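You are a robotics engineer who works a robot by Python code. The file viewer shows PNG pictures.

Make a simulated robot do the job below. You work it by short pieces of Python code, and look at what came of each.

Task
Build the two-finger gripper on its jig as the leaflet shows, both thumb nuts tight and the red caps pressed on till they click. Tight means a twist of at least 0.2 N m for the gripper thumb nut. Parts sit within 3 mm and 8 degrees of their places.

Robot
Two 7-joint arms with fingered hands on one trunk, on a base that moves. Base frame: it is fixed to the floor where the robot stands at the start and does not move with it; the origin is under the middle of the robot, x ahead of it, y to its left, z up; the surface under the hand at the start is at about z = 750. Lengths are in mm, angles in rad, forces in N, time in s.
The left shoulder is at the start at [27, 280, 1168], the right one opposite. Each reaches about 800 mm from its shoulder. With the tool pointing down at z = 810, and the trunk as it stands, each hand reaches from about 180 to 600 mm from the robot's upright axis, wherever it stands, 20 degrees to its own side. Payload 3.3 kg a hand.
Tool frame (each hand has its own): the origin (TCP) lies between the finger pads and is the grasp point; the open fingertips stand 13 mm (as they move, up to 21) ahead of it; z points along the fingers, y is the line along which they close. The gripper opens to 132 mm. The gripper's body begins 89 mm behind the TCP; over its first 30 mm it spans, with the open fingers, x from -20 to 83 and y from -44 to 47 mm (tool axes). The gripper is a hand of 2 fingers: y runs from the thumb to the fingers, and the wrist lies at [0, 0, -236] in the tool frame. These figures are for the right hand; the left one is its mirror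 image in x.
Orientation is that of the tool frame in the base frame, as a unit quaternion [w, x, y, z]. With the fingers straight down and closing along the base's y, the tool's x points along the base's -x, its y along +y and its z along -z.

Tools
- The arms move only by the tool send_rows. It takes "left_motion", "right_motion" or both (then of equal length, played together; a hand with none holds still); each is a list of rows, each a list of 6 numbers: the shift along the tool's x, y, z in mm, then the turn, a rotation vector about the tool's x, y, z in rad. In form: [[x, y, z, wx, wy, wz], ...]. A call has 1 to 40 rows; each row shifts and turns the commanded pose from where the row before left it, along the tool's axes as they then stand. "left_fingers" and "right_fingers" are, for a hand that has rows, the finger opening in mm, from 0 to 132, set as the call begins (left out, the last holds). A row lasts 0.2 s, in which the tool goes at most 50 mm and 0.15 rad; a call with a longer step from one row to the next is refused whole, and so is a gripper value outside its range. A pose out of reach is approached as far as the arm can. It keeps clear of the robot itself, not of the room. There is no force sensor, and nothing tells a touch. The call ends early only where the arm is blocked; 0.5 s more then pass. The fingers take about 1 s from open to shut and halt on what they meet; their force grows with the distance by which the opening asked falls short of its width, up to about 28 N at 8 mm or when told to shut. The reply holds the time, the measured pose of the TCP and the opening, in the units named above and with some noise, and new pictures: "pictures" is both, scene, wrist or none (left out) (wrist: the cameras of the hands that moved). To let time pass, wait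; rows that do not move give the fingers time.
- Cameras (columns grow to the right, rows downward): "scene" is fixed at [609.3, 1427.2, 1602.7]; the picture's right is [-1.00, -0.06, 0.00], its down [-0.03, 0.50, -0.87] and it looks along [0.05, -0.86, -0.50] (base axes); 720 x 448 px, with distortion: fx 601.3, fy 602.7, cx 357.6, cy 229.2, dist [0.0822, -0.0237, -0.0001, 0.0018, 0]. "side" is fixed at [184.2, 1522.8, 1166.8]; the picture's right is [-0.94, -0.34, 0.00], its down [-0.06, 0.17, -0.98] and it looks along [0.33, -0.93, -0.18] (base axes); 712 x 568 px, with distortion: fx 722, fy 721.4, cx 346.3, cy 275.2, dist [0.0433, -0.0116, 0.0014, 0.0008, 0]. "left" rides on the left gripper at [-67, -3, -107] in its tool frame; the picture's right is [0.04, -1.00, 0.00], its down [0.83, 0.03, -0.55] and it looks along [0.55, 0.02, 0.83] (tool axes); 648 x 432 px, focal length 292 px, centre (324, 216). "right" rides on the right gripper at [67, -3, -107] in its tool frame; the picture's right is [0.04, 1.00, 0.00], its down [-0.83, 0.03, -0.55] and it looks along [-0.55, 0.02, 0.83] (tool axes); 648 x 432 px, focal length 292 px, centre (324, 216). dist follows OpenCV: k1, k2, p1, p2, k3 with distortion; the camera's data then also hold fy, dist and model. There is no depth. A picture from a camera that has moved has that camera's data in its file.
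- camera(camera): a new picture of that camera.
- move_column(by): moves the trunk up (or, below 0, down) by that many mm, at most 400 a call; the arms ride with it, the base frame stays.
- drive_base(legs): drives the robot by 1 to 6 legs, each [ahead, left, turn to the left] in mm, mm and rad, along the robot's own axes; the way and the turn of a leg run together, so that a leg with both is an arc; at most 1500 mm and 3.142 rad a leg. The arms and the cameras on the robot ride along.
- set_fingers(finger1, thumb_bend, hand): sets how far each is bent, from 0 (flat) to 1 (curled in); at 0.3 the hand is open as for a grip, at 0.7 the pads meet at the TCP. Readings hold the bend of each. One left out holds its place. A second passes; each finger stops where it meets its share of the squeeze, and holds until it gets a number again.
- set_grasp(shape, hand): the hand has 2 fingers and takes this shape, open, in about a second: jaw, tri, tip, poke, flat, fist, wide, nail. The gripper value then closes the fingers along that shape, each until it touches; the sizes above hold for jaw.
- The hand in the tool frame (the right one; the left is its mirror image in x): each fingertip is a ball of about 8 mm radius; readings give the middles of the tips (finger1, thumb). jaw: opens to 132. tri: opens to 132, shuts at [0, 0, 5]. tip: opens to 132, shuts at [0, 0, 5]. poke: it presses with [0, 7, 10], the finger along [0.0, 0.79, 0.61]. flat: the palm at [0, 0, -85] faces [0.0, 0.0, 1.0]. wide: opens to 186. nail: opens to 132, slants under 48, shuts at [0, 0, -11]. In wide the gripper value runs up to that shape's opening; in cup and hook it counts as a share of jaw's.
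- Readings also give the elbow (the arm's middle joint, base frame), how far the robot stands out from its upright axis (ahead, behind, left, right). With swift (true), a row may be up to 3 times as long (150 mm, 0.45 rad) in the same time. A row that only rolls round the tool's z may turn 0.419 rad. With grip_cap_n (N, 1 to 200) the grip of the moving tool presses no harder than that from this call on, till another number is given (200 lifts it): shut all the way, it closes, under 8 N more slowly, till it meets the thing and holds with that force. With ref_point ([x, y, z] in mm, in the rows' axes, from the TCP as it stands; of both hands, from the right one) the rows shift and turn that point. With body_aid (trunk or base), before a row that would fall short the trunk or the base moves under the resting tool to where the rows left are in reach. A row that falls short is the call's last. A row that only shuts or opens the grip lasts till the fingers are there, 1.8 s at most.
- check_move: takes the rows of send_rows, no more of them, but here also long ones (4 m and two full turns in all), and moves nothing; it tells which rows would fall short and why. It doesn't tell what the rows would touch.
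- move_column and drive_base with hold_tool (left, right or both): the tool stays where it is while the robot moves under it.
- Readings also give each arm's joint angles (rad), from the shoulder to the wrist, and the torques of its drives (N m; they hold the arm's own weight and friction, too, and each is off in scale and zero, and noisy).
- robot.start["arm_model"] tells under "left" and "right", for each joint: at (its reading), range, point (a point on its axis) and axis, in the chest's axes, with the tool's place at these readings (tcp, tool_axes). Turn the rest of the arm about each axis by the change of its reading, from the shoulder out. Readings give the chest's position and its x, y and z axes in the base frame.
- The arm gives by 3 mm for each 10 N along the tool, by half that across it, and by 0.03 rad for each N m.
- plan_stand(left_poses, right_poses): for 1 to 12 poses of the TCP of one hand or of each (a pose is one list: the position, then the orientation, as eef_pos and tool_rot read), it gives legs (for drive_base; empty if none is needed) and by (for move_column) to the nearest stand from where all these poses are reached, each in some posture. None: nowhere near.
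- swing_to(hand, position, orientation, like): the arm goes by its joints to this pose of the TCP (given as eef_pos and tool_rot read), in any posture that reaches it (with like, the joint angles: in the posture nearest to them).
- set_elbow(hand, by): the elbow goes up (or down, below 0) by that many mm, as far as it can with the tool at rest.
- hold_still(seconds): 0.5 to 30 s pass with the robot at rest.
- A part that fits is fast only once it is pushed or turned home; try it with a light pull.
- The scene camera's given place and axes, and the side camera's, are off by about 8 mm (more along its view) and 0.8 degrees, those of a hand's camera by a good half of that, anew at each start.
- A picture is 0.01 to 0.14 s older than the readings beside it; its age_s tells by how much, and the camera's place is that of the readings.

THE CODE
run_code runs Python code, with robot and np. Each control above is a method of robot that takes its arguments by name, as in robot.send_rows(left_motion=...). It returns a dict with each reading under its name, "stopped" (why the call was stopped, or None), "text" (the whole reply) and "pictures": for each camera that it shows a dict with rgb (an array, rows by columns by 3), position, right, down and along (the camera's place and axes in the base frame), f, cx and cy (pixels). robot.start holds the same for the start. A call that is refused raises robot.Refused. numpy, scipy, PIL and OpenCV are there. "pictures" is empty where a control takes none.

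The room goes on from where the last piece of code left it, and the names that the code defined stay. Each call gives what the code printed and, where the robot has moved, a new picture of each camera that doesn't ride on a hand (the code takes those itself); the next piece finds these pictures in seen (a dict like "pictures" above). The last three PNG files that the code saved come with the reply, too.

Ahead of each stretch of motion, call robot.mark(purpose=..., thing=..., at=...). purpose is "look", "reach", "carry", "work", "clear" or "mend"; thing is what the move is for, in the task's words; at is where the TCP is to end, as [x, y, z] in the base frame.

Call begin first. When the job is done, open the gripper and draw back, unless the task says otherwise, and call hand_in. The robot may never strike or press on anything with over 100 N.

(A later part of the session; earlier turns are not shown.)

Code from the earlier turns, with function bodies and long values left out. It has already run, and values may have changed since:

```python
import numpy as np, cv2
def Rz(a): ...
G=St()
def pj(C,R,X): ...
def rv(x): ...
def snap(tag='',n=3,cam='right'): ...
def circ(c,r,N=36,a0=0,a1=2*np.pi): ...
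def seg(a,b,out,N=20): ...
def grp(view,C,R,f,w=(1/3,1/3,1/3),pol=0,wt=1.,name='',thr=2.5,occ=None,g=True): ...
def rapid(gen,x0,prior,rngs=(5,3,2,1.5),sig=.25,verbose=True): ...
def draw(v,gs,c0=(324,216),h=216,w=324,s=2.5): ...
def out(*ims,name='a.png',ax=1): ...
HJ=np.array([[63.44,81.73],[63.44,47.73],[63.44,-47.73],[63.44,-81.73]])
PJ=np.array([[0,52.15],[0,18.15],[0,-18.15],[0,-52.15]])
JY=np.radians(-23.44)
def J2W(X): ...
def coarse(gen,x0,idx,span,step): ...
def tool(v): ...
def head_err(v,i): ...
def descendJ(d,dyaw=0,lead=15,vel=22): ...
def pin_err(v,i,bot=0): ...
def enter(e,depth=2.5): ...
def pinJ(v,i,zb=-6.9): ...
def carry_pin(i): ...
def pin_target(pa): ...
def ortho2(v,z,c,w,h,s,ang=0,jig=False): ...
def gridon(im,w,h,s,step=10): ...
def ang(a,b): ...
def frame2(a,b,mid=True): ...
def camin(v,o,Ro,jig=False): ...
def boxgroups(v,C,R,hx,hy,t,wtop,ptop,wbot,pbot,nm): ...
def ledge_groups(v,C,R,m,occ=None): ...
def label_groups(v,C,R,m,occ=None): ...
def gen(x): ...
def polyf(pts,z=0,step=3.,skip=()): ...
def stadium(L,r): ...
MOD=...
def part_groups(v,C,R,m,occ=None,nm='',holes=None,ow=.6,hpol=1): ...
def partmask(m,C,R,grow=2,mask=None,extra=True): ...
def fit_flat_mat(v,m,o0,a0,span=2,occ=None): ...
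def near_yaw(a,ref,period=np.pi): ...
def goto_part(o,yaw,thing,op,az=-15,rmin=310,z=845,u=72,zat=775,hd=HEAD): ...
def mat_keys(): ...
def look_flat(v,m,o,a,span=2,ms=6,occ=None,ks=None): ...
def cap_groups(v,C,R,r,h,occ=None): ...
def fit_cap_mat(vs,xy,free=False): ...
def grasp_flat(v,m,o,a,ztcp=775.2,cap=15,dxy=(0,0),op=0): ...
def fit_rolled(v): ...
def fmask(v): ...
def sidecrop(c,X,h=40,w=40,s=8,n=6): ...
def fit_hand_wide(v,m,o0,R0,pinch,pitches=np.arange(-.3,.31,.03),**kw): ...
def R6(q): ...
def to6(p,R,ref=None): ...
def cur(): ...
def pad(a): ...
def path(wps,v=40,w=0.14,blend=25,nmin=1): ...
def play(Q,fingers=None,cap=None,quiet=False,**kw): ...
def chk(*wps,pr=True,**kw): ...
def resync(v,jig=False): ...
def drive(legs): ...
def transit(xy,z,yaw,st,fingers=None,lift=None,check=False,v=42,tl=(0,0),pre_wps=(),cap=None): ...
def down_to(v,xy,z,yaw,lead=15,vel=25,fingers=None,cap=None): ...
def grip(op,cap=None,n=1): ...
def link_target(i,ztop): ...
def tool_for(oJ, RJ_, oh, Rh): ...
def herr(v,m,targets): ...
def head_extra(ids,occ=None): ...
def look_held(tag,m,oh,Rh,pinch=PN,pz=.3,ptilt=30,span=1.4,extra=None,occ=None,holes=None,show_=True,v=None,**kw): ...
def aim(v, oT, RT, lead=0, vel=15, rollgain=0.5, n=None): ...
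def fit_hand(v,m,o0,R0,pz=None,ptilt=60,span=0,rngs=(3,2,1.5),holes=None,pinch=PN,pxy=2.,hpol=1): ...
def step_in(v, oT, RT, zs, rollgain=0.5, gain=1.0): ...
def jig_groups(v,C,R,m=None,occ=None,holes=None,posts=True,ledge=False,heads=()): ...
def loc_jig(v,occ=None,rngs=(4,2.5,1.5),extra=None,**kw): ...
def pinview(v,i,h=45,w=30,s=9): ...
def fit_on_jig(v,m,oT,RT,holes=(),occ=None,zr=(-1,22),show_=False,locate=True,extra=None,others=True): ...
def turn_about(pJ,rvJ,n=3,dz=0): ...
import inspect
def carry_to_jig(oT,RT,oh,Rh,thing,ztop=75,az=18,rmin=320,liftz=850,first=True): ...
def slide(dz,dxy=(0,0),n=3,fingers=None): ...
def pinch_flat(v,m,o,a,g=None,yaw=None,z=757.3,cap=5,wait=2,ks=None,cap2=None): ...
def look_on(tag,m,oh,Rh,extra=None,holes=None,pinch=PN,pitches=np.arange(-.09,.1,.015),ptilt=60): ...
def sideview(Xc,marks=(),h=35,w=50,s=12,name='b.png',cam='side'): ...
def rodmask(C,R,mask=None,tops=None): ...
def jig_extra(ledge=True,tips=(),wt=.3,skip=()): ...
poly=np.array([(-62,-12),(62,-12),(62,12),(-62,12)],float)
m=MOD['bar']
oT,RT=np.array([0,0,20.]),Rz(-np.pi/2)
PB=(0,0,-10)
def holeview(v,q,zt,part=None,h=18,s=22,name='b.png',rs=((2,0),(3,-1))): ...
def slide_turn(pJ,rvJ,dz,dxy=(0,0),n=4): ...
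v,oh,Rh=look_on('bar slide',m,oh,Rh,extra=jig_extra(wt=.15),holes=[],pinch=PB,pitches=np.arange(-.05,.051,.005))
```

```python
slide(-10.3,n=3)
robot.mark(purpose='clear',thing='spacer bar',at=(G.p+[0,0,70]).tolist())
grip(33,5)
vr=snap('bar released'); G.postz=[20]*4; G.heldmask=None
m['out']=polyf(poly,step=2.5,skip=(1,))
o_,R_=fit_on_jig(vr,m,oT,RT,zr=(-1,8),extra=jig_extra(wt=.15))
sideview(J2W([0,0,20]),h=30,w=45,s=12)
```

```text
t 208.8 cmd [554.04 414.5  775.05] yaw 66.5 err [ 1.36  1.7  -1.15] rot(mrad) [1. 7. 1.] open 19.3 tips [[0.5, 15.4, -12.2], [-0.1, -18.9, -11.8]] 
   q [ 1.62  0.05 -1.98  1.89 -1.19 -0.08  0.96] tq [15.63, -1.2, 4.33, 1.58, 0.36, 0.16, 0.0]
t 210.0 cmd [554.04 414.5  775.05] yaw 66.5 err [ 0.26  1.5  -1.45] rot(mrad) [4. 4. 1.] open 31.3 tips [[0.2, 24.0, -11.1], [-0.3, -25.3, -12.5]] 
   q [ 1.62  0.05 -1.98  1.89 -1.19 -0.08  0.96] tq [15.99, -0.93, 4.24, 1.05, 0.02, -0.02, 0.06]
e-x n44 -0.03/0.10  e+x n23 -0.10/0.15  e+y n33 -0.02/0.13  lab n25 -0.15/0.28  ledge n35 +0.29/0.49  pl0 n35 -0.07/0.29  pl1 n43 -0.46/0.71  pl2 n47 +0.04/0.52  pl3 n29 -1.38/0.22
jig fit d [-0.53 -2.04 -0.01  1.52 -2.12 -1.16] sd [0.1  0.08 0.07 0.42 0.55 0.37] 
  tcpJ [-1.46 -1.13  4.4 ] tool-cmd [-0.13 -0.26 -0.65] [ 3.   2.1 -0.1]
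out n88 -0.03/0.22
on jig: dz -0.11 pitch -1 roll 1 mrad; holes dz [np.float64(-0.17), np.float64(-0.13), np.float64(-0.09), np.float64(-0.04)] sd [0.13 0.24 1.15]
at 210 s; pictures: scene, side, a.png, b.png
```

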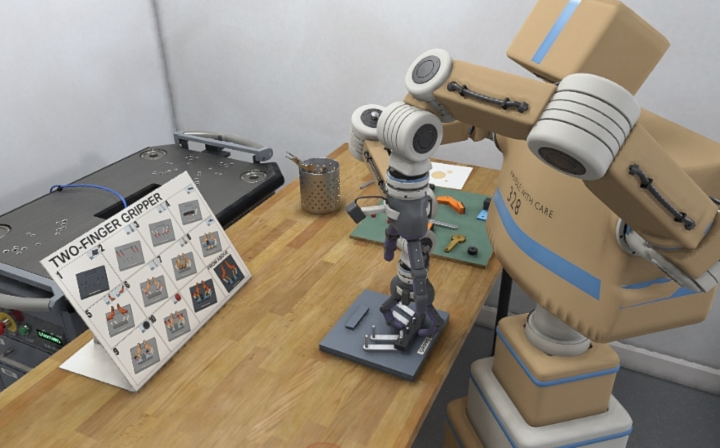

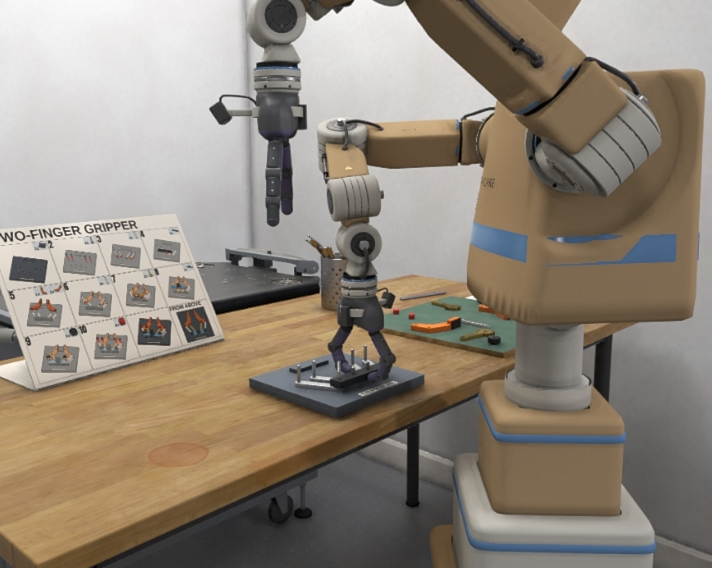

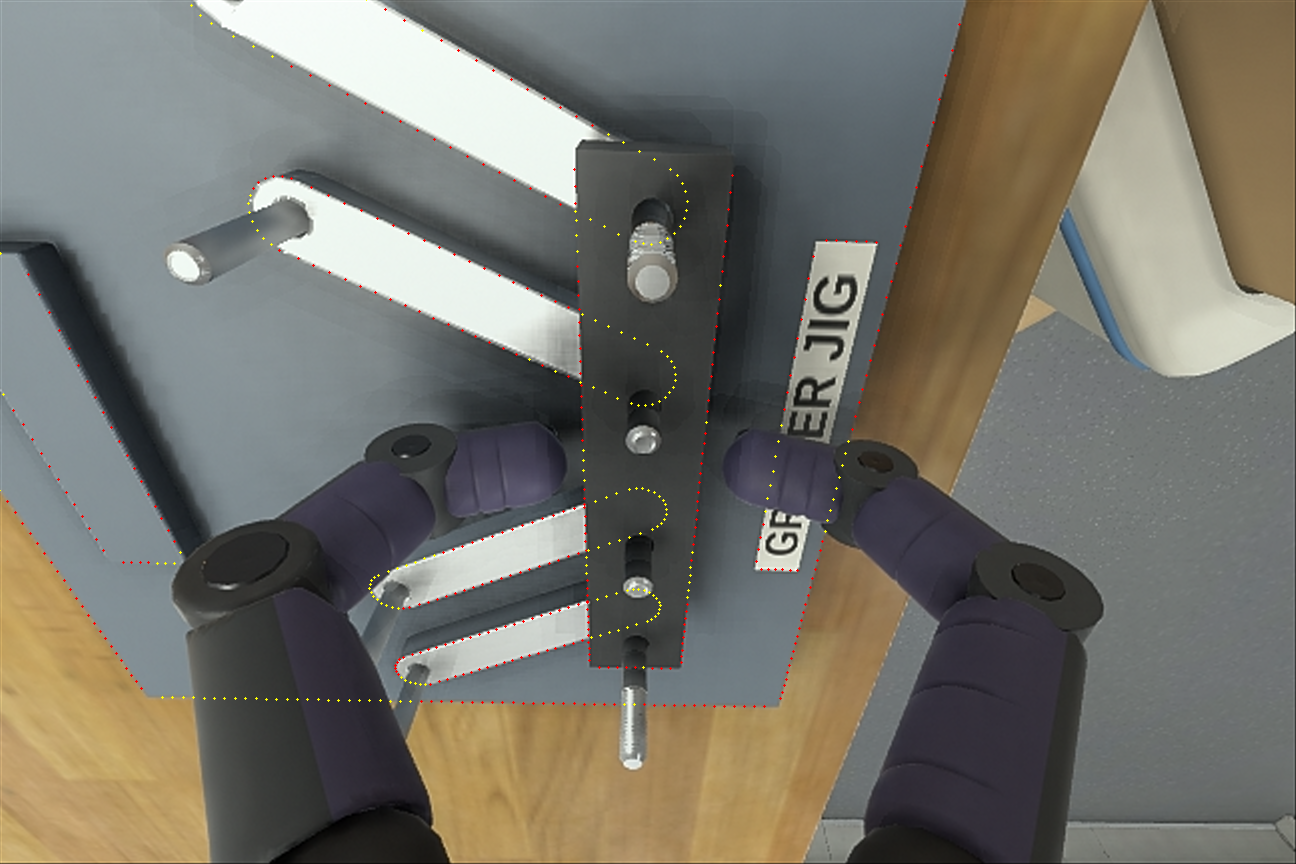

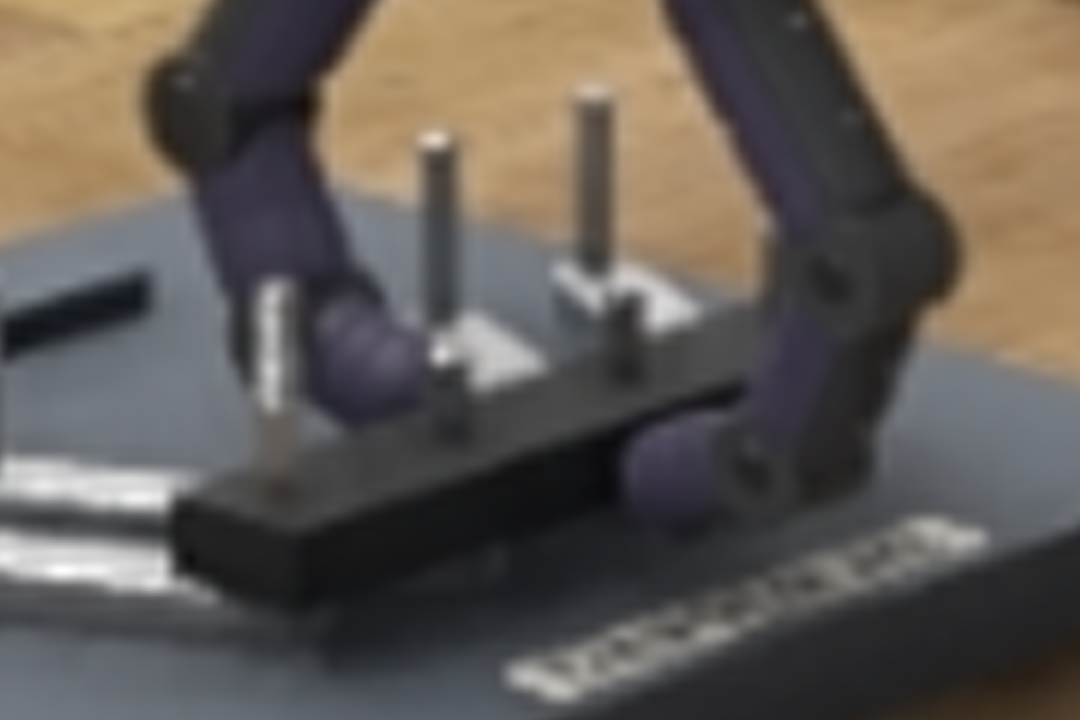

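```python
G.placed.append((m,oT,RT)); m['land']=False; G.rodz=8
FP=np.array([(-6,-8),(42,-8),(42,8),(4,26),(-16,86),(-26,86),(-26,36)],float)
blk=np.array([(-29.5,48),(-16,48),(-16,86),(-29.5,86)],float)
ORG=(.7,0,-.7)
def fingerfn(v,C,R,m,occ,nm,holes,ow):
    gs=[grp(v,C,R,circ((*m['holes'][i],0),3.25,28),(.7,.3,0),1,1.,nm+'h%d'%i,occ=occ,thr=4) for i in (range(2) if holes is None else holes)]
    P=m['poly']; A=np.sign(np.sum(P[:,0]*np.roll(P[:,1],-1)-P[:,1]*np.roll(P[:,0],-1)))
    for i,fr in ((0,1),(1,1),(2,1),(3,.72),(6,1)):
        a_,b_=P[i],P[(i+1)%7]; b_=a_+fr*(b_-a_); d=b_-a_; L=np.linalg.norm(d); d/=L; o_=A*np.array([d[1],-d[0]])
        z=-12 if (C[:2]-a_)@o_>0 else 0
        gs.append(grp(v,C,R,seg((*(a_+2*d),z),(*(b_-2*d),z),(*o_,0),int(L/2.2)),ORG,-1,ow,nm+'e%d'%i,occ=occ,thr=5,g=False))
    return gs
_pg=part_groups if 'fn' not in inspect.getsource(part_groups) else _pg
def part_groups(v,C,R,m,occ=None,nm='',holes=None,ow=.6,hpol=1):
    if 'fn' in m: return m['fn'](v,C,R,m,occ,nm,holes,ow)
    return _pg(v,C,R,m,occ,nm,holes,ow,hpol)
for k,s in (('F2',1),('F1',-1)):
    MOD[k]=dict(t=12,holes=[(0,0),(34,0)],poly=FP*[1,s],blocks=[(blk*[1,s],-12,10)],fn=fingerfn,land=False,s=s)
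# centre of mass
xx,yy=np.meshgrid(np.arange(-35,45,.25),np.arange(-10,90,.25))
from matplotlib.path import Path as _P
```

```text
Traceback (most recent call last):
  File "code130", line 22, in <module>
    from matplotlib.path import Path as _P
ModuleNotFoundError: No module named 'matplotlib'
at 210 s; pictures: none, as the robot has not moved
```

```python
def cen(P):
    x,y=P[:,0],P[:,1]; x1,y1=np.roll(x,-1),np.roll(y,-1); c=x*y1-x1*y; A=c.sum()/2
    return abs(A),np.array([((x+x1)*c).sum(),((y+y1)*c).sum()])/(6*A)
A,c=cen(FP); vols=[(A*12,c),(380*10,np.array([-21,67.])),(3.5*38*22,np.array([-27.75,67.]))]
for n in (1,2,3):
    cm=sum(a*b for a,b in vols[:n])/sum(a for a,b in vols[:n]); print(n,sum(a for a,b in vols[:n]),cm,'s',cm@[-np.sin(.426),np.cos(.426)])
ims=[]
for tag,k in (('L4 low','F2'),('above L2','F1')):
    v_=[x for x in G.views if x['tag']==tag][-1]; o_,R_=frame2(k+'a',k+'b',False)
    o_,a_,gs=fit_flat_mat(v_,MOD[k],o_,ang(k+'a',k+'b'),0); print(o_,np.degrees(a_))
    ims.append(draw(v_,gs,c0=pj(v_['C'],v_['Rw'],o_+Rz(a_)@[0,30*MOD[k]['s'],0]),h=130,w=100,s=4))
out(*ims)
```

```text
1 32760.0 [-0.45 26.46] s 24.280865142668226
2 36560.0 [-2.59 30.67] s 29.000612512731177
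3 39486.0 [-4.45 33.37] s 32.222465887468076
h0 n28 +0.09/0.22  h1 n28 -0.03/0.11  e0 n21 -0.48/0.13  e1 n7 -0.15/0.11  e2 n19 -0.27/0.05  e3 n20 +0.03/0.09  e6 n4 -0.61/0.60
[ 426.73 -227.15  773.05] 8.700226032292635
h0 n28 -0.12/0.16  h1 n28 -0.20/0.21  e0 n21 +0.06/0.17  e1 n7 -0.18/0.05  e2 n15 -0.40/0.06  e3 n20 +0.13/0.11  e6 n21 +0.03/0.10
[532.86  24.98 773.05] -16.727934854889636
at 210 s; pictures: a.png
```

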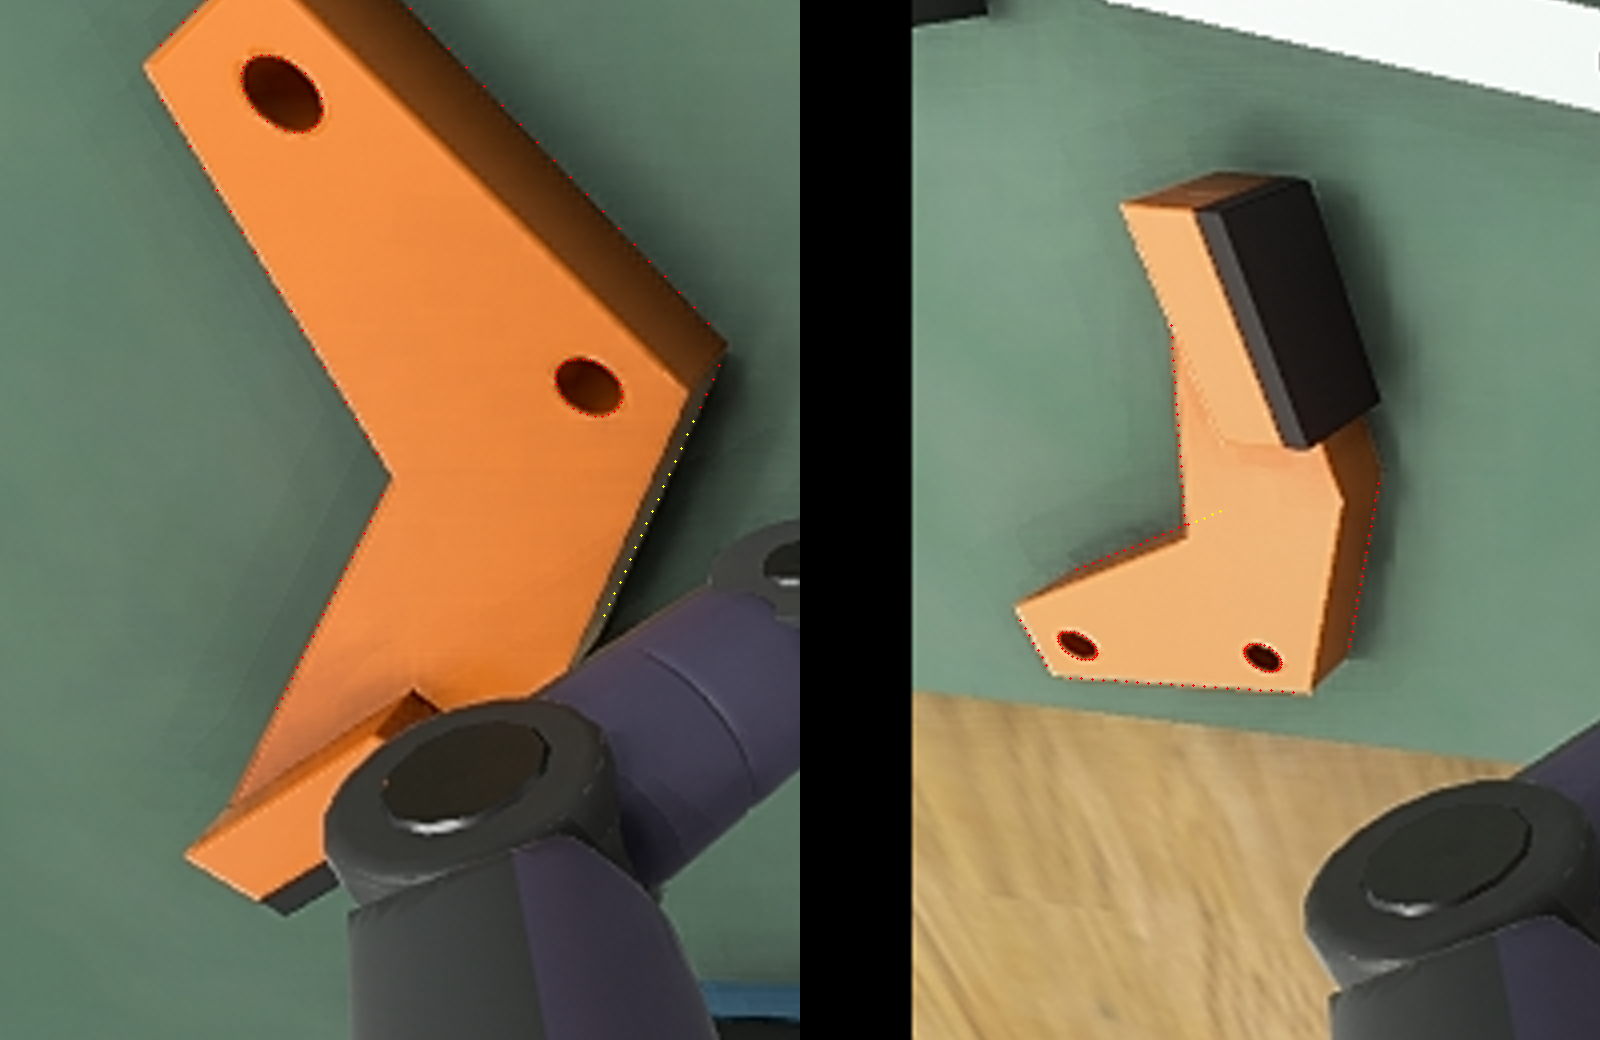

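```python
def fgrip(k,o,a,tipside):
    s=MOD[k]['s']; g=o+Rz(a)@[-9.45,28.65*s,0]; tip=a+s*np.radians(111.4)
    return g,(tip+np.pi if tipside else tip)   # yaw: tool x points along yaw+pi
m=MOD['F1']; resync(vr,True)
o,_=frame2('F1a','F1b',False); a=ang('F1a','F1b'); g,yaw=fgrip('F1',o,a,True); yaw=near_yaw(yaw,G.yaw,2*np.pi); print(g,np.degrees(yaw))
r=goto_part(g,yaw,'orange finger',34,az=0,zat=758)
v=snap('above F1')
o,a=look_flat(v,m,o,a)
```

```text
[515.37   0.51 773.05] 51.48002484188539
stand [129.44 118.52   0.3 ] r 310 az 10 [ 72.   160.05]
base [125.2 122.3   0.3] None
t 214.8 cmd [510.42   1.98 845.  ] yaw 51.1 err [ 3.78  0.02 -1.7 ] rot(mrad) [-3.  7.  3.] open 34.2 tips [[-0.9, 24.6, -11.7], [-0.3, -25.3, -12.5]] 
   q [ 1.87  0.55 -2.02  2.08 -1.2   0.06  0.9 ] tq [15.87, -1.6, 4.43, 0.3, -0.01, -0.01, 0.04]
F1a n24 +0.05/0.13  F1b n17 +0.11/0.10  G1a n24 -0.01/0.10  G1b n24 -0.08/0.13
mat fit d [-1.27  0.35  0.14  1.38 -0.05  0.05] sd [0.66 0.36 0.22 1.98 2.81 1.11] 
  tool-cmd [ 2.72  0.16 -0.89] [-2.3  7.8  3.1]
h0 n28 +0.02/0.09  h1 n21 +0.11/0.31  e0 n17 +0.33/0.07  e1 n1 +0.41/0.00  e2 n19 -0.17/0.14  e3 n20 +0.32/0.14  e6 n21 +0.63/0.11
part [532.86  25.17 773.05] ang -16.78 in tool [-30.78  -1.33  70.85] dyaw -68.09 tcp [513.14   2.14 844.11]
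at 215 s; pictures: scene, side, a.png
```

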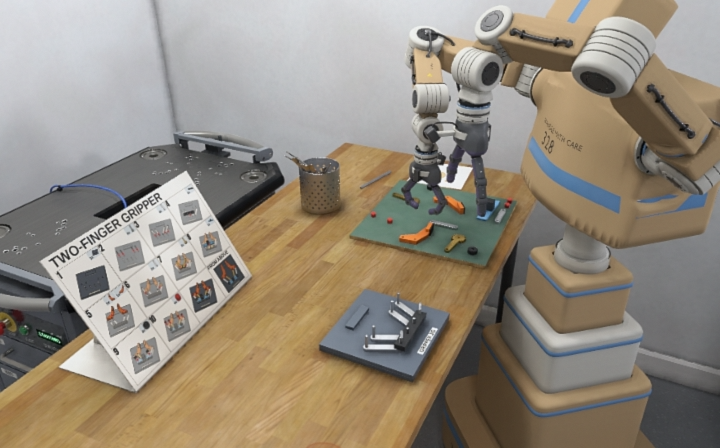

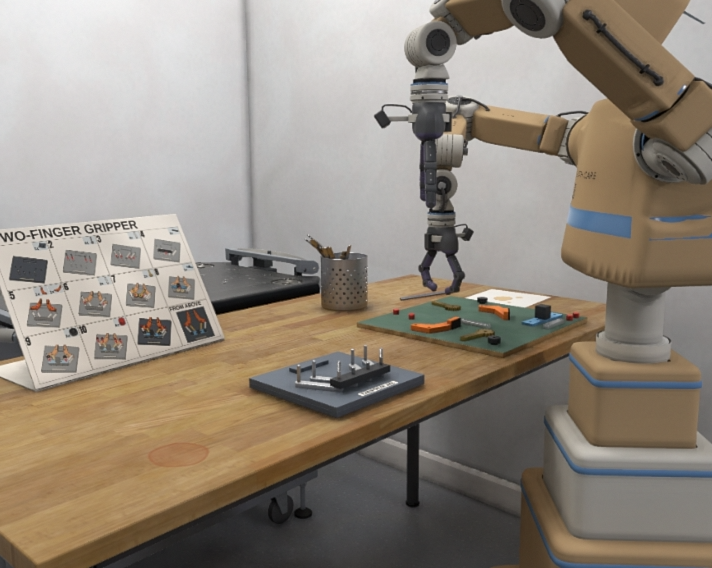

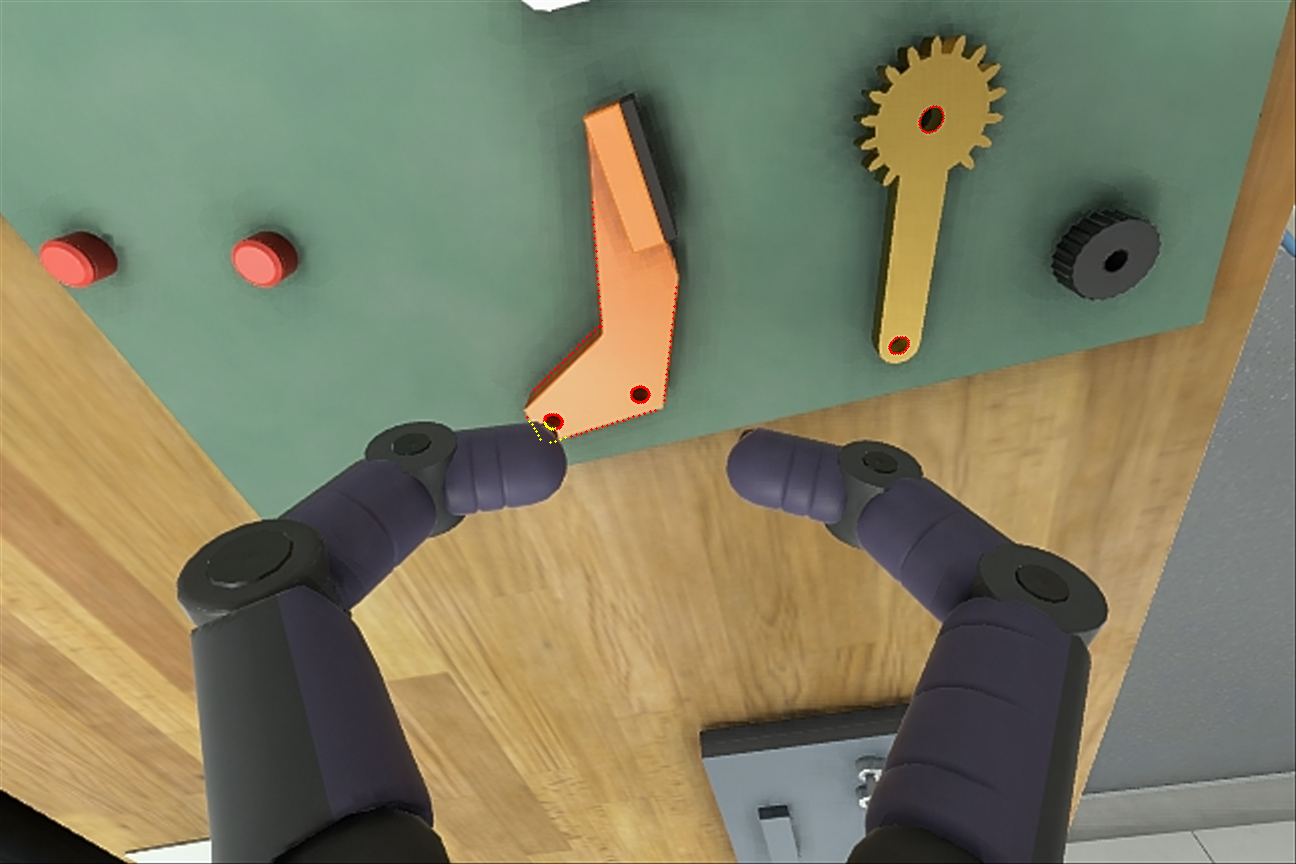

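```python
g,yaw=fgrip('F1',o,a,True); yaw=near_yaw(yaw,G.yaw,2*np.pi)
down_to(v,g,773.5,yaw)
v=snap('F1 low'); o,a=look_flat(v,m,o,a,ms=3)
g,yaw=fgrip('F1',o,a,True); tp,tR=tool(v); print('grip point in tool',tR.T@(g-tp))
```

```text
t 216.2 cmd [515.54   0.47 773.5 ] yaw 51.8 err [ 0.56 -1.67 -1.  ] rot(mrad) [-6.  4. -2.] open 34.2 tips [[-0.9, 24.6, -11.7], [-0.3, -25.3, -12.5]] 
   q [ 1.69  0.52 -2.08  1.96 -1.11 -0.1   0.8 ] tq [16.34, -0.92, 4.14, 1.28, 0.04, -0.1, 0.08]
F1a n24 +0.05/0.15  F1b n24 -0.01/0.11  G1a n24 +0.04/0.05  G1b n24 -0.12/0.09
mat fit d [-0.02  1.46 -0.47  0.56  0.24  1.7 ] sd [0.33 0.12 0.13 1.15 1.64 1.09] 
  tool-cmd [ 0.6   0.17 -1.14] [-5.2  4.3  0.2]
h0 n28 +0.06/0.13  h1 n28 -0.08/0.18  e0 n21 +0.09/0.08  e1 n7 +0.19/0.03  e2 n4 -0.45/0.20  e3 n20 +0.39/0.13  e6 n21 +0.53/0.13
part [532.82  25.07 773.05] ang -16.83 in tool [-29.5    1.99  -0.89] dyaw -68.66 tcp [516.15   0.64 772.36]
grip point in tool [ 0.62  0.37 -0.69]
at 216 s; pictures: scene, side, a.png
```

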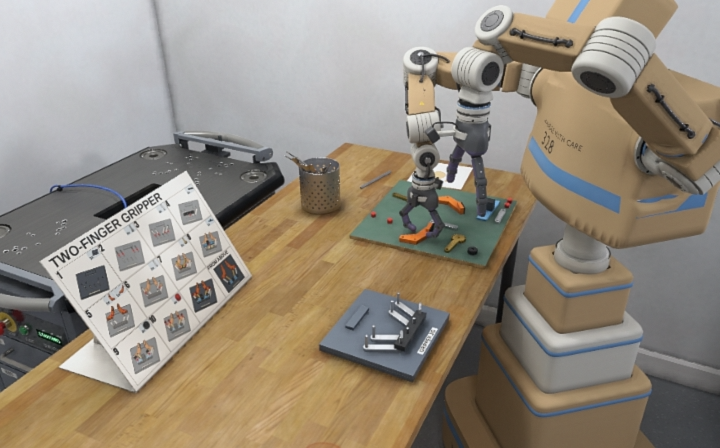

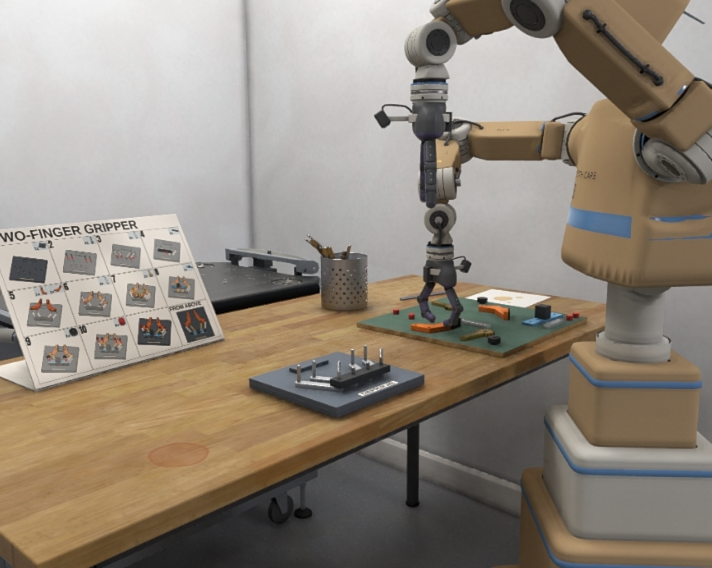

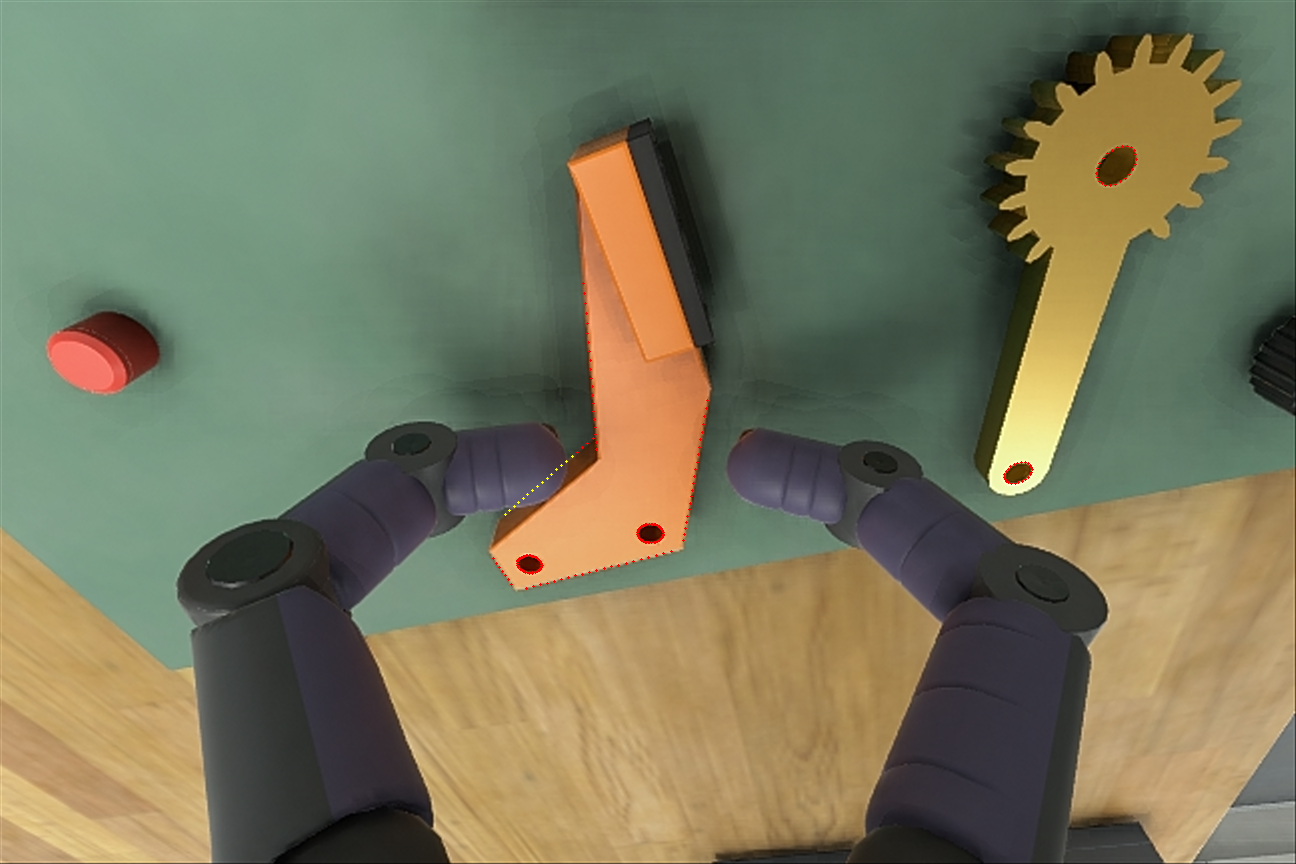

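```python
G.gone.add('F1')
vg,oh,Rh=pinch_flat(v,m,o,a,g=g,yaw=near_yaw(yaw,G.yaw,2*np.pi),cap=5,cap2=12,wait=3,z=758.0)
print(Rh.round(3))
```

```text
t 218.3 cmd [515.48   0.38 758.  ] yaw 51.8 err [-1.58 -0.98 -1.2 ] rot(mrad) [ 5. -2.  1.] open 21.8 tips [[0.7, 17.5, -12.2], [-0.1, -20.9, -11.5]] 
   q [ 1.65  0.52 -2.1   1.95 -1.08 -0.15  0.78] tq [16.24, -1.25, 4.35, 1.6, 0.01, -0.08, 0.02]
t 219.2 cmd [515.48   0.38 758.  ] yaw 51.8 err [-1.68 -0.98 -1.1 ] rot(mrad) [ 5. -2.  1.] open 19.0 tips [[0.6, 16.6, -10.7], [0.4, -19.1, -11.8]] 
   q [ 1.65  0.52 -2.09  1.95 -1.08 -0.15  0.78] tq [15.84, -1.19, 4.33, 1.13, 0.12, 0.0, -0.02]
G1a n24 +0.02/0.08  G1b n24 -0.17/0.12
mat fit d [-0.4   0.23  0.31  3.24 -1.24 -0.41] sd [0.49 0.24 0.44 2.82 3.26 2.08] 
  tool-cmd [-1.7  -0.58  0.26] [ 7.1 -2.8  0.1]
h0 n28 -0.05/0.25  h1 n28 -0.11/0.31  e0 n21 -0.00/0.15  e1 n7 +0.01/0.03  e2 n8 -0.26/0.05  e3 n10 +0.36/0.04  e6 n13 +0.40/0.16
tcp [513.77  -0.2  758.26] part in tool [-31.4    0.17 -14.57] opening 19.0
[[-0.37 -0.93 -0.01]
 [-0.93  0.37  0.  ]
 [ 0.    0.01 -1.  ]]
at 219 s; pictures: scene, side, b.png
```

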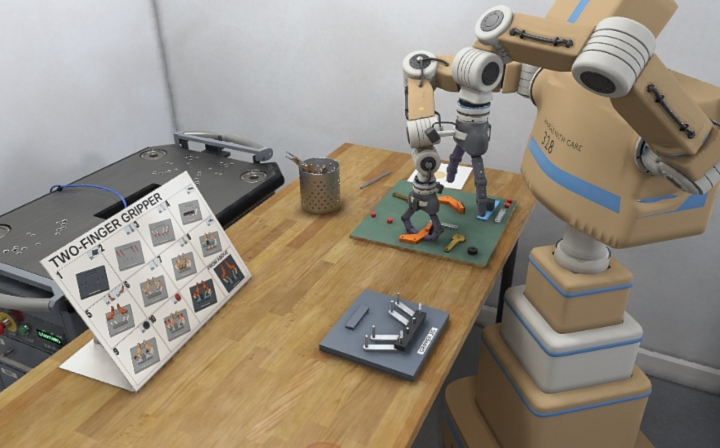

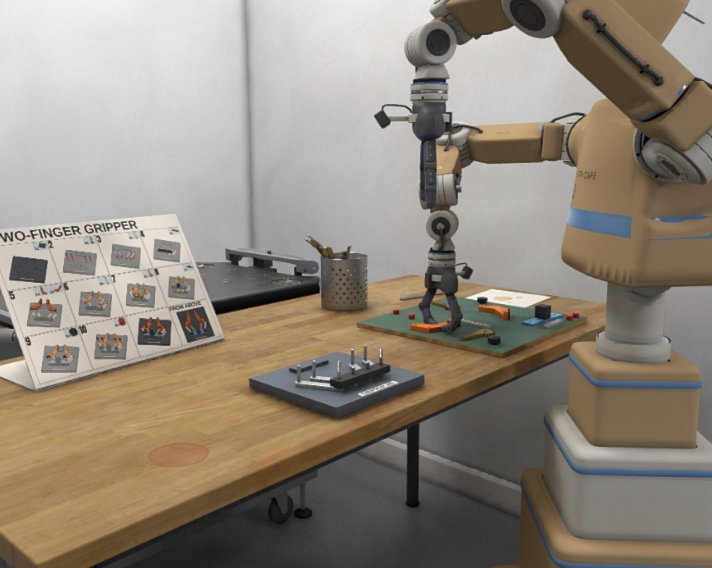

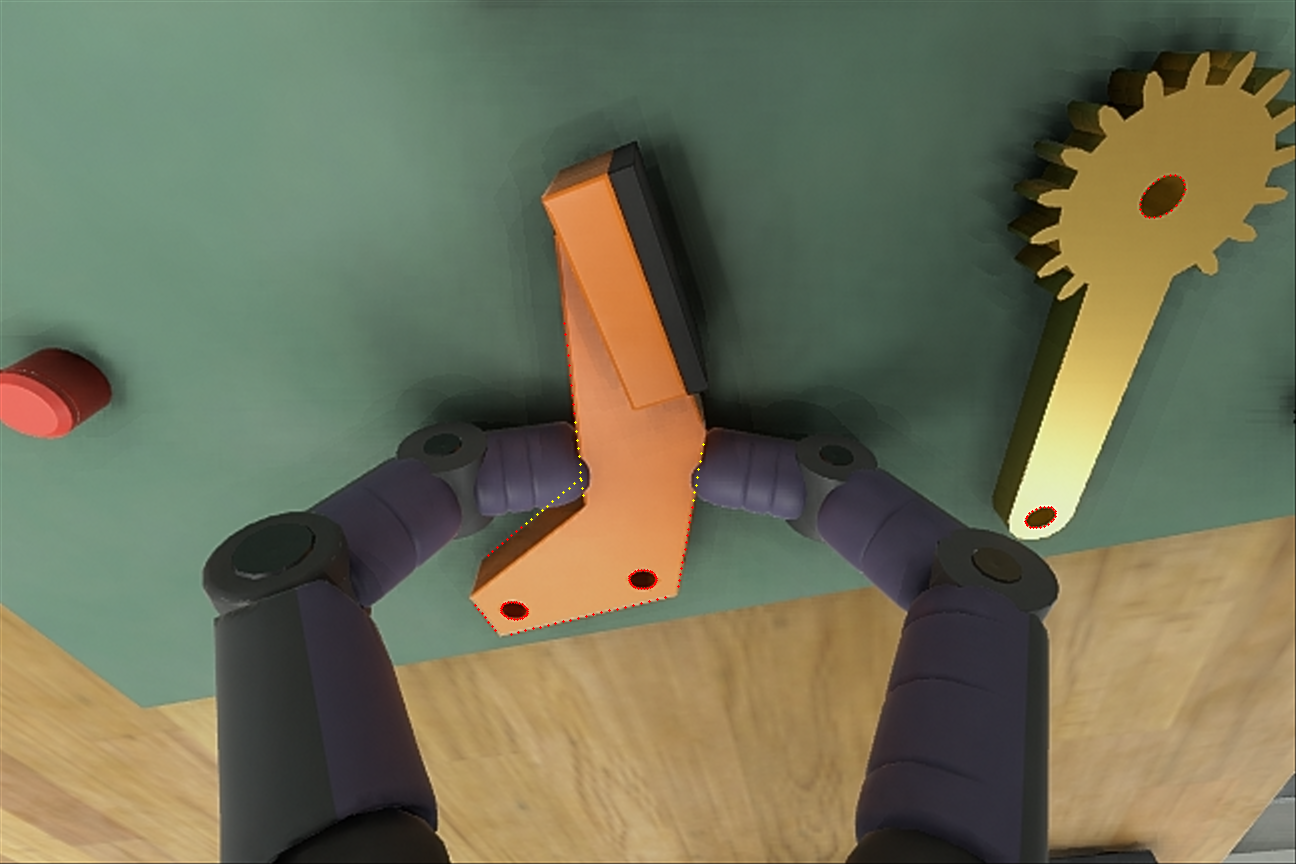

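```python
FB=dict(h=10.,xr=-26.,yt=86.)
def padgroups(v,C,R,s,fb,occ=None,wt=.6,nm=''):
    gs=[grp(v,C,R,seg((fb['xr'],52*s,fb['h']),(fb['xr'],82*s,fb['h']),(-1,0,0),14),ORG,-1,wt,nm+'pad',occ=occ,thr=8,g=False)]
    if C[1]*s>86: gs.append(grp(v,C,R,seg((-25,fb['yt']*s,-12),(-17.5,fb['yt']*s,-12),(0,s,0),7),ORG,-1,wt,nm+'tipb',occ=occ,thr=3,g=False))
    if C[1]*s>86: gs.append(grp(v,C,R,seg((-25,fb['yt']*s,fb['h']),(-17.5,fb['yt']*s,fb['h']),(0,s,0),7),(.6,.4,0),-1,wt,nm+'tipt',occ=occ,thr=3))
    else: gs.append(grp(v,C,R,seg((-25,fb['yt']*s,fb['h']),(-17.5,fb['yt']*s,fb['h']),(0,s,0),7),ORG,-1,wt,nm+'tipt',occ=occ,thr=3,g=False))
    return gs
vs=[]
for tag,k in (('above F1','F1'),('F1 low','F1'),('gripped','F1'),('above L2','F1'),('above L4','F2')):
    v_=[x for x in G.views if x['tag']==tag][-1]; o_,R_=frame2(k+'a',k+'b',False)
    o_,a_,gs=fit_flat_mat(v_,MOD[k],o_,ang(k+'a',k+'b'),1.4); vs.append((v_,*camin(v_,o_,Rz(a_)),MOD[k]['s']))
def gen(x): return sum([padgroups(v_,C,R,s,dict(h=x[0],xr=x[1],yt=x[2]),nm=str(i)) for i,(v_,C,R,s) in enumerate(vs)],[])
x1=coarse(gen,[10,-26,86],(0,1,2),(5,1,1),(.5,.5,.5)); print(x1)
x,sd,gs=rapid(gen,x1,lambda x:(x-x1)/3,(2.5,1.5)); print(x,sd)
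out(draw(vg,gs,c0=(315,140),h=80,w=60,s=6),draw(vs[3][0],gs,c0=(85,140),h=80,w=60,s=6))
```

```text
h0 n28 +0.02/0.09  h1 n21 +0.11/0.31  e0 n17 +0.33/0.07  e1 n1 +0.41/0.00  e2 n19 -0.17/0.14  e3 n20 +0.32/0.14  e6 n21 +0.63/0.11
h0 n28 +0.06/0.13  h1 n28 -0.08/0.18  e0 n21 +0.08/0.08  e1 n7 +0.19/0.03  e2 n4 -0.45/0.20  e3 n20 +0.39/0.13  e6 n21 +0.53/0.13
h0 n28 -0.05/0.25  h1 n28 -0.11/0.31  e0 n21 -0.00/0.15  e1 n7 +0.01/0.03  e2 n8 -0.28/0.05  e3 n10 +0.36/0.04  e6 n13 +0.40/0.16
h0 n28 -0.12/0.16  h1 n28 -0.20/0.21  e0 n21 +0.06/0.17  e1 n7 -0.18/0.05  e2 n15 -0.40/0.06  e3 n20 +0.13/0.11  e6 n21 +0.03/0.10
h0 n28 +0.02/0.22  h1 n28 +0.06/0.11  e0 n21 -0.21/0.06  e1 n7 +0.04/0.09  e2 n19 -0.02/0.07  e3 n20 -0.02/0.09  e6 n21 -0.49/0.08
[  7.  -26.5  87. ]
0pad n14 +0.40/0.11  0tipb n7 -0.66/0.14  0tipt n7 +0.41/0.11  1pad n14 -0.17/0.04  1tipb n7 +0.00/0.06  1tipt n7 +0.12/0.09  2pad n14 -0.35/0.21  2tipb n7 -0.32/0.04  2tipt n7 -0.14/0.08  3pad n14 +0.27/0.09  3tipb n7 +0.05/0.18  3tipt n7 +0.12/0.08  4pad n14 +0.34/0.06  4tipt n7 +0.64/0.01
[  7.75 -26.44  87.69] [0.09 0.03 0.02]
at 219 s; pictures: a.png
```

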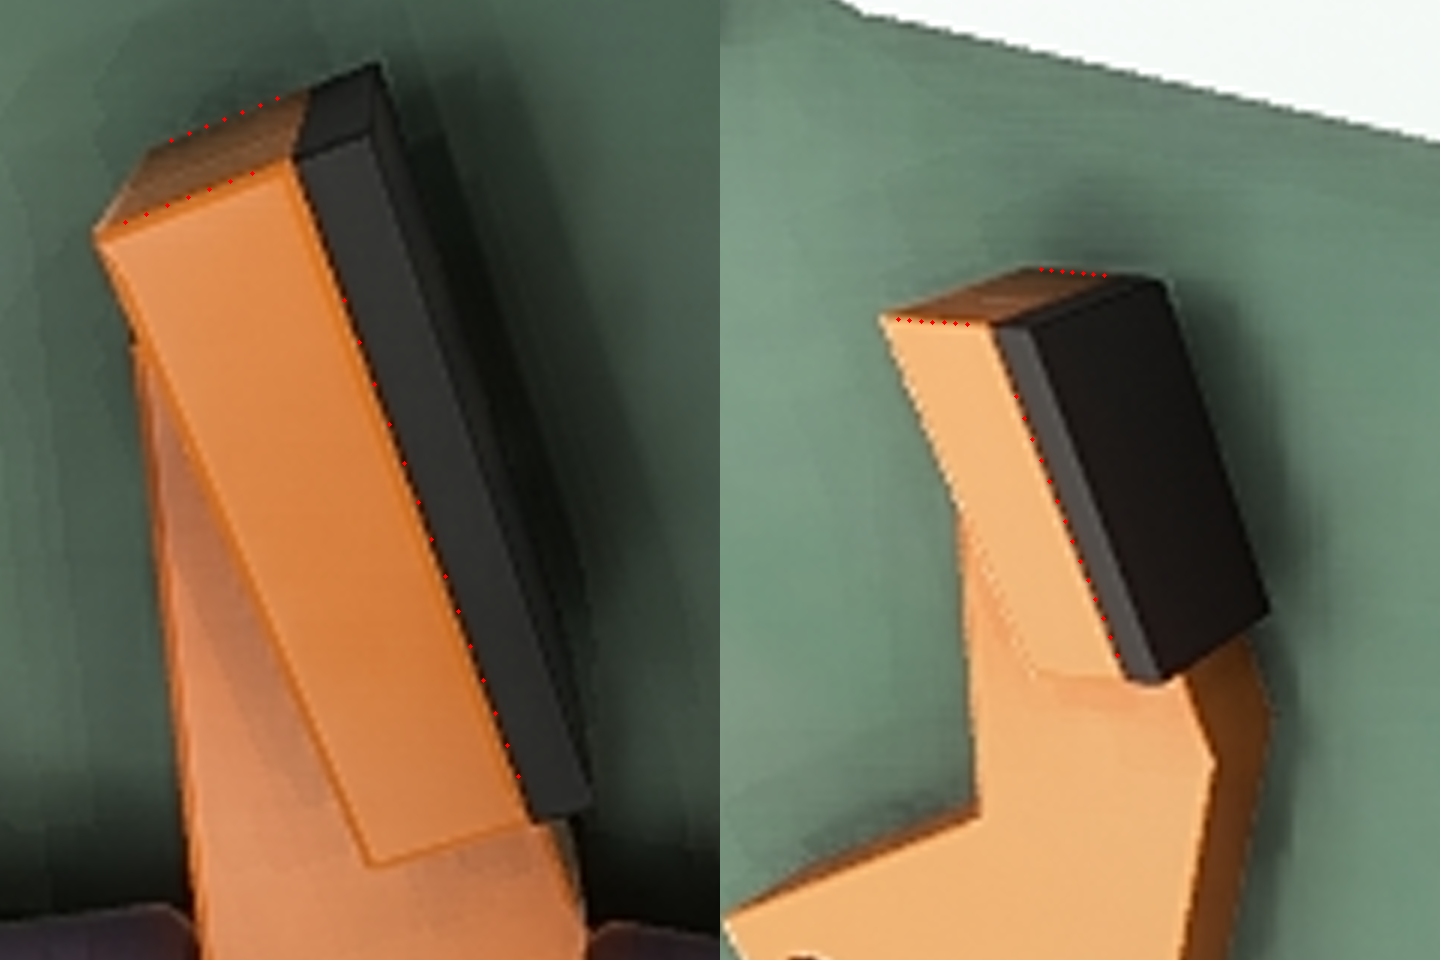

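```python
FB=dict(h=7.75,xr=-26.44,yt=87.69)
def fingerfn2(v,C,R,m,occ,nm,holes,ow): return fingerfn(v,C,R,m,occ,nm,holes,ow)+padgroups(v,C,R,m['s'],FB,occ,ow,nm)
for k in ('F1','F2'):
    s=MOD[k]['s']; MOD[k]['fn']=fingerfn2; MOD[k]['blocks']=[(np.array([(-30.5,48),(-16,48),(-16,88),(-30.5,88)],float)*[1,s],-12,8)]
G.zp=(-14.8,.6)
o1,R1=fit_hand(vg,m,oh,Rh,pinch=PB)
oT,RT=np.r_[HJ[1],20.],Rz(np.pi/2)
r=carry_to_jig(oT,RT,oh,Rh,'orange finger',ztop=76)
v=snap('F1 above jig')
oh,Rh=fit_hand_wide(v,m,o1,R1,PB,pitches=np.arange(-.12,.13,.02))
v,oh,Rh=look_held('',m,oh,Rh,pinch=PB,extra=jig_extra(wt=.15),v=v)
E=herr(v,m,[HJ[1],HJ[0]])
```

```text
h0 n28 -0.08/0.09  h1 n28 -0.03/0.14  e0 n21 -0.04/0.08  e1 n7 +0.24/0.04  e2 n7 -0.34/0.02  e3 n10 +0.25/0.04  e6 n13 +0.35/0.14  pad n14 +0.02/0.19  tipb n7 -0.18/0.03  tipt n7 +0.10/0.06
in hand o [-31.41   0.15 -14.7 ] zp -15.03 pitch -11 roll -6 change [ 0.01  0.02 -0.23] [-7.8  3.2  0.2]
stand [286.16 482.42   0.3 ] 320 18.452229776276727 q [655.12 411.21 831.2    2.36  -0.    -0.01]
base [285.8 480.9   0.3] None
t 226.0 cmd [654.76 409.69 831.2 ] yaw 135.0 err [-3.16  0.51  1.4 ] rot(mrad) [ 2. -3. -3.] open 18.9 tips [[0.6, 16.6, -10.7], [0.4, -19.1, -11.8]] 
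   q [ 1.88  0.36 -2.07  2.06 -1.09  0.04 -0.4 ] tq [15.99, -1.31, 4.22, -0.06, 0.01, -0.02, 0.07]
coarse 86.53837665933719 2.7755575615628914e-17 [ 0.    0.   -0.01]
h0 n28 -0.02/0.08  h1 n28 -0.02/0.10  e0 n21 -0.06/0.07  e1 n7 -0.03/0.15  e2 n8 -0.40/0.04  e3 n10 -0.03/0.03  e6 n13 +0.05/0.05  pad n14 -0.05/0.14  tipb n7 +0.14/0.01  tipt n7 -0.04/0.04
in hand o [-31.34   0.38 -14.89] zp -15.64 pitch -24 roll 6 change [ 0.13  0.21 -0.61] [11.4 13.1  1.3]
h0 n28 -0.02/0.08  h1 n28 -0.02/0.10  e0 n21 -0.06/0.06  e1 n7 -0.03/0.15  e2 n8 -0.40/0.04  e3 n10 -0.03/0.03  e6 n13 +0.05/0.05  pad n14 -0.06/0.14  tipb n7 +0.14/0.01  tipt n7 -0.04/0.04
in hand o [-31.34   0.38 -14.89] zp -15.64 pitch -24 roll 6 change [ 0.  0. -0.] [0. 0. 0.]
e-x n37 -0.06/0.10  e+x n32 -0.17/0.09  e+y n25 +0.02/0.09  e-y n50 -0.01/0.07  lab n1 +0.25/0.00  ledge n35 +0.43/0.16  pl1 n40 +0.24/0.17  pl3 n47 -0.21/0.63
jig fit d [-1.07 -1.31 -0.04  3.9   1.44 -1.46] sd [0.1  0.17 0.07 0.7  0.49 0.46] 
  tcpJ [88.42 33.14 62.81] tool-cmd [-4.75  0.23  1.61] [ 6.7 -2.9 -4. ]
hole bottoms - pins: [[-3.95, -3.37, 66.02], [-3.76, -3.37, 66.18]] tilt mrad [  5. -16.]
at 226 s; pictures: scene, side, a.png
```

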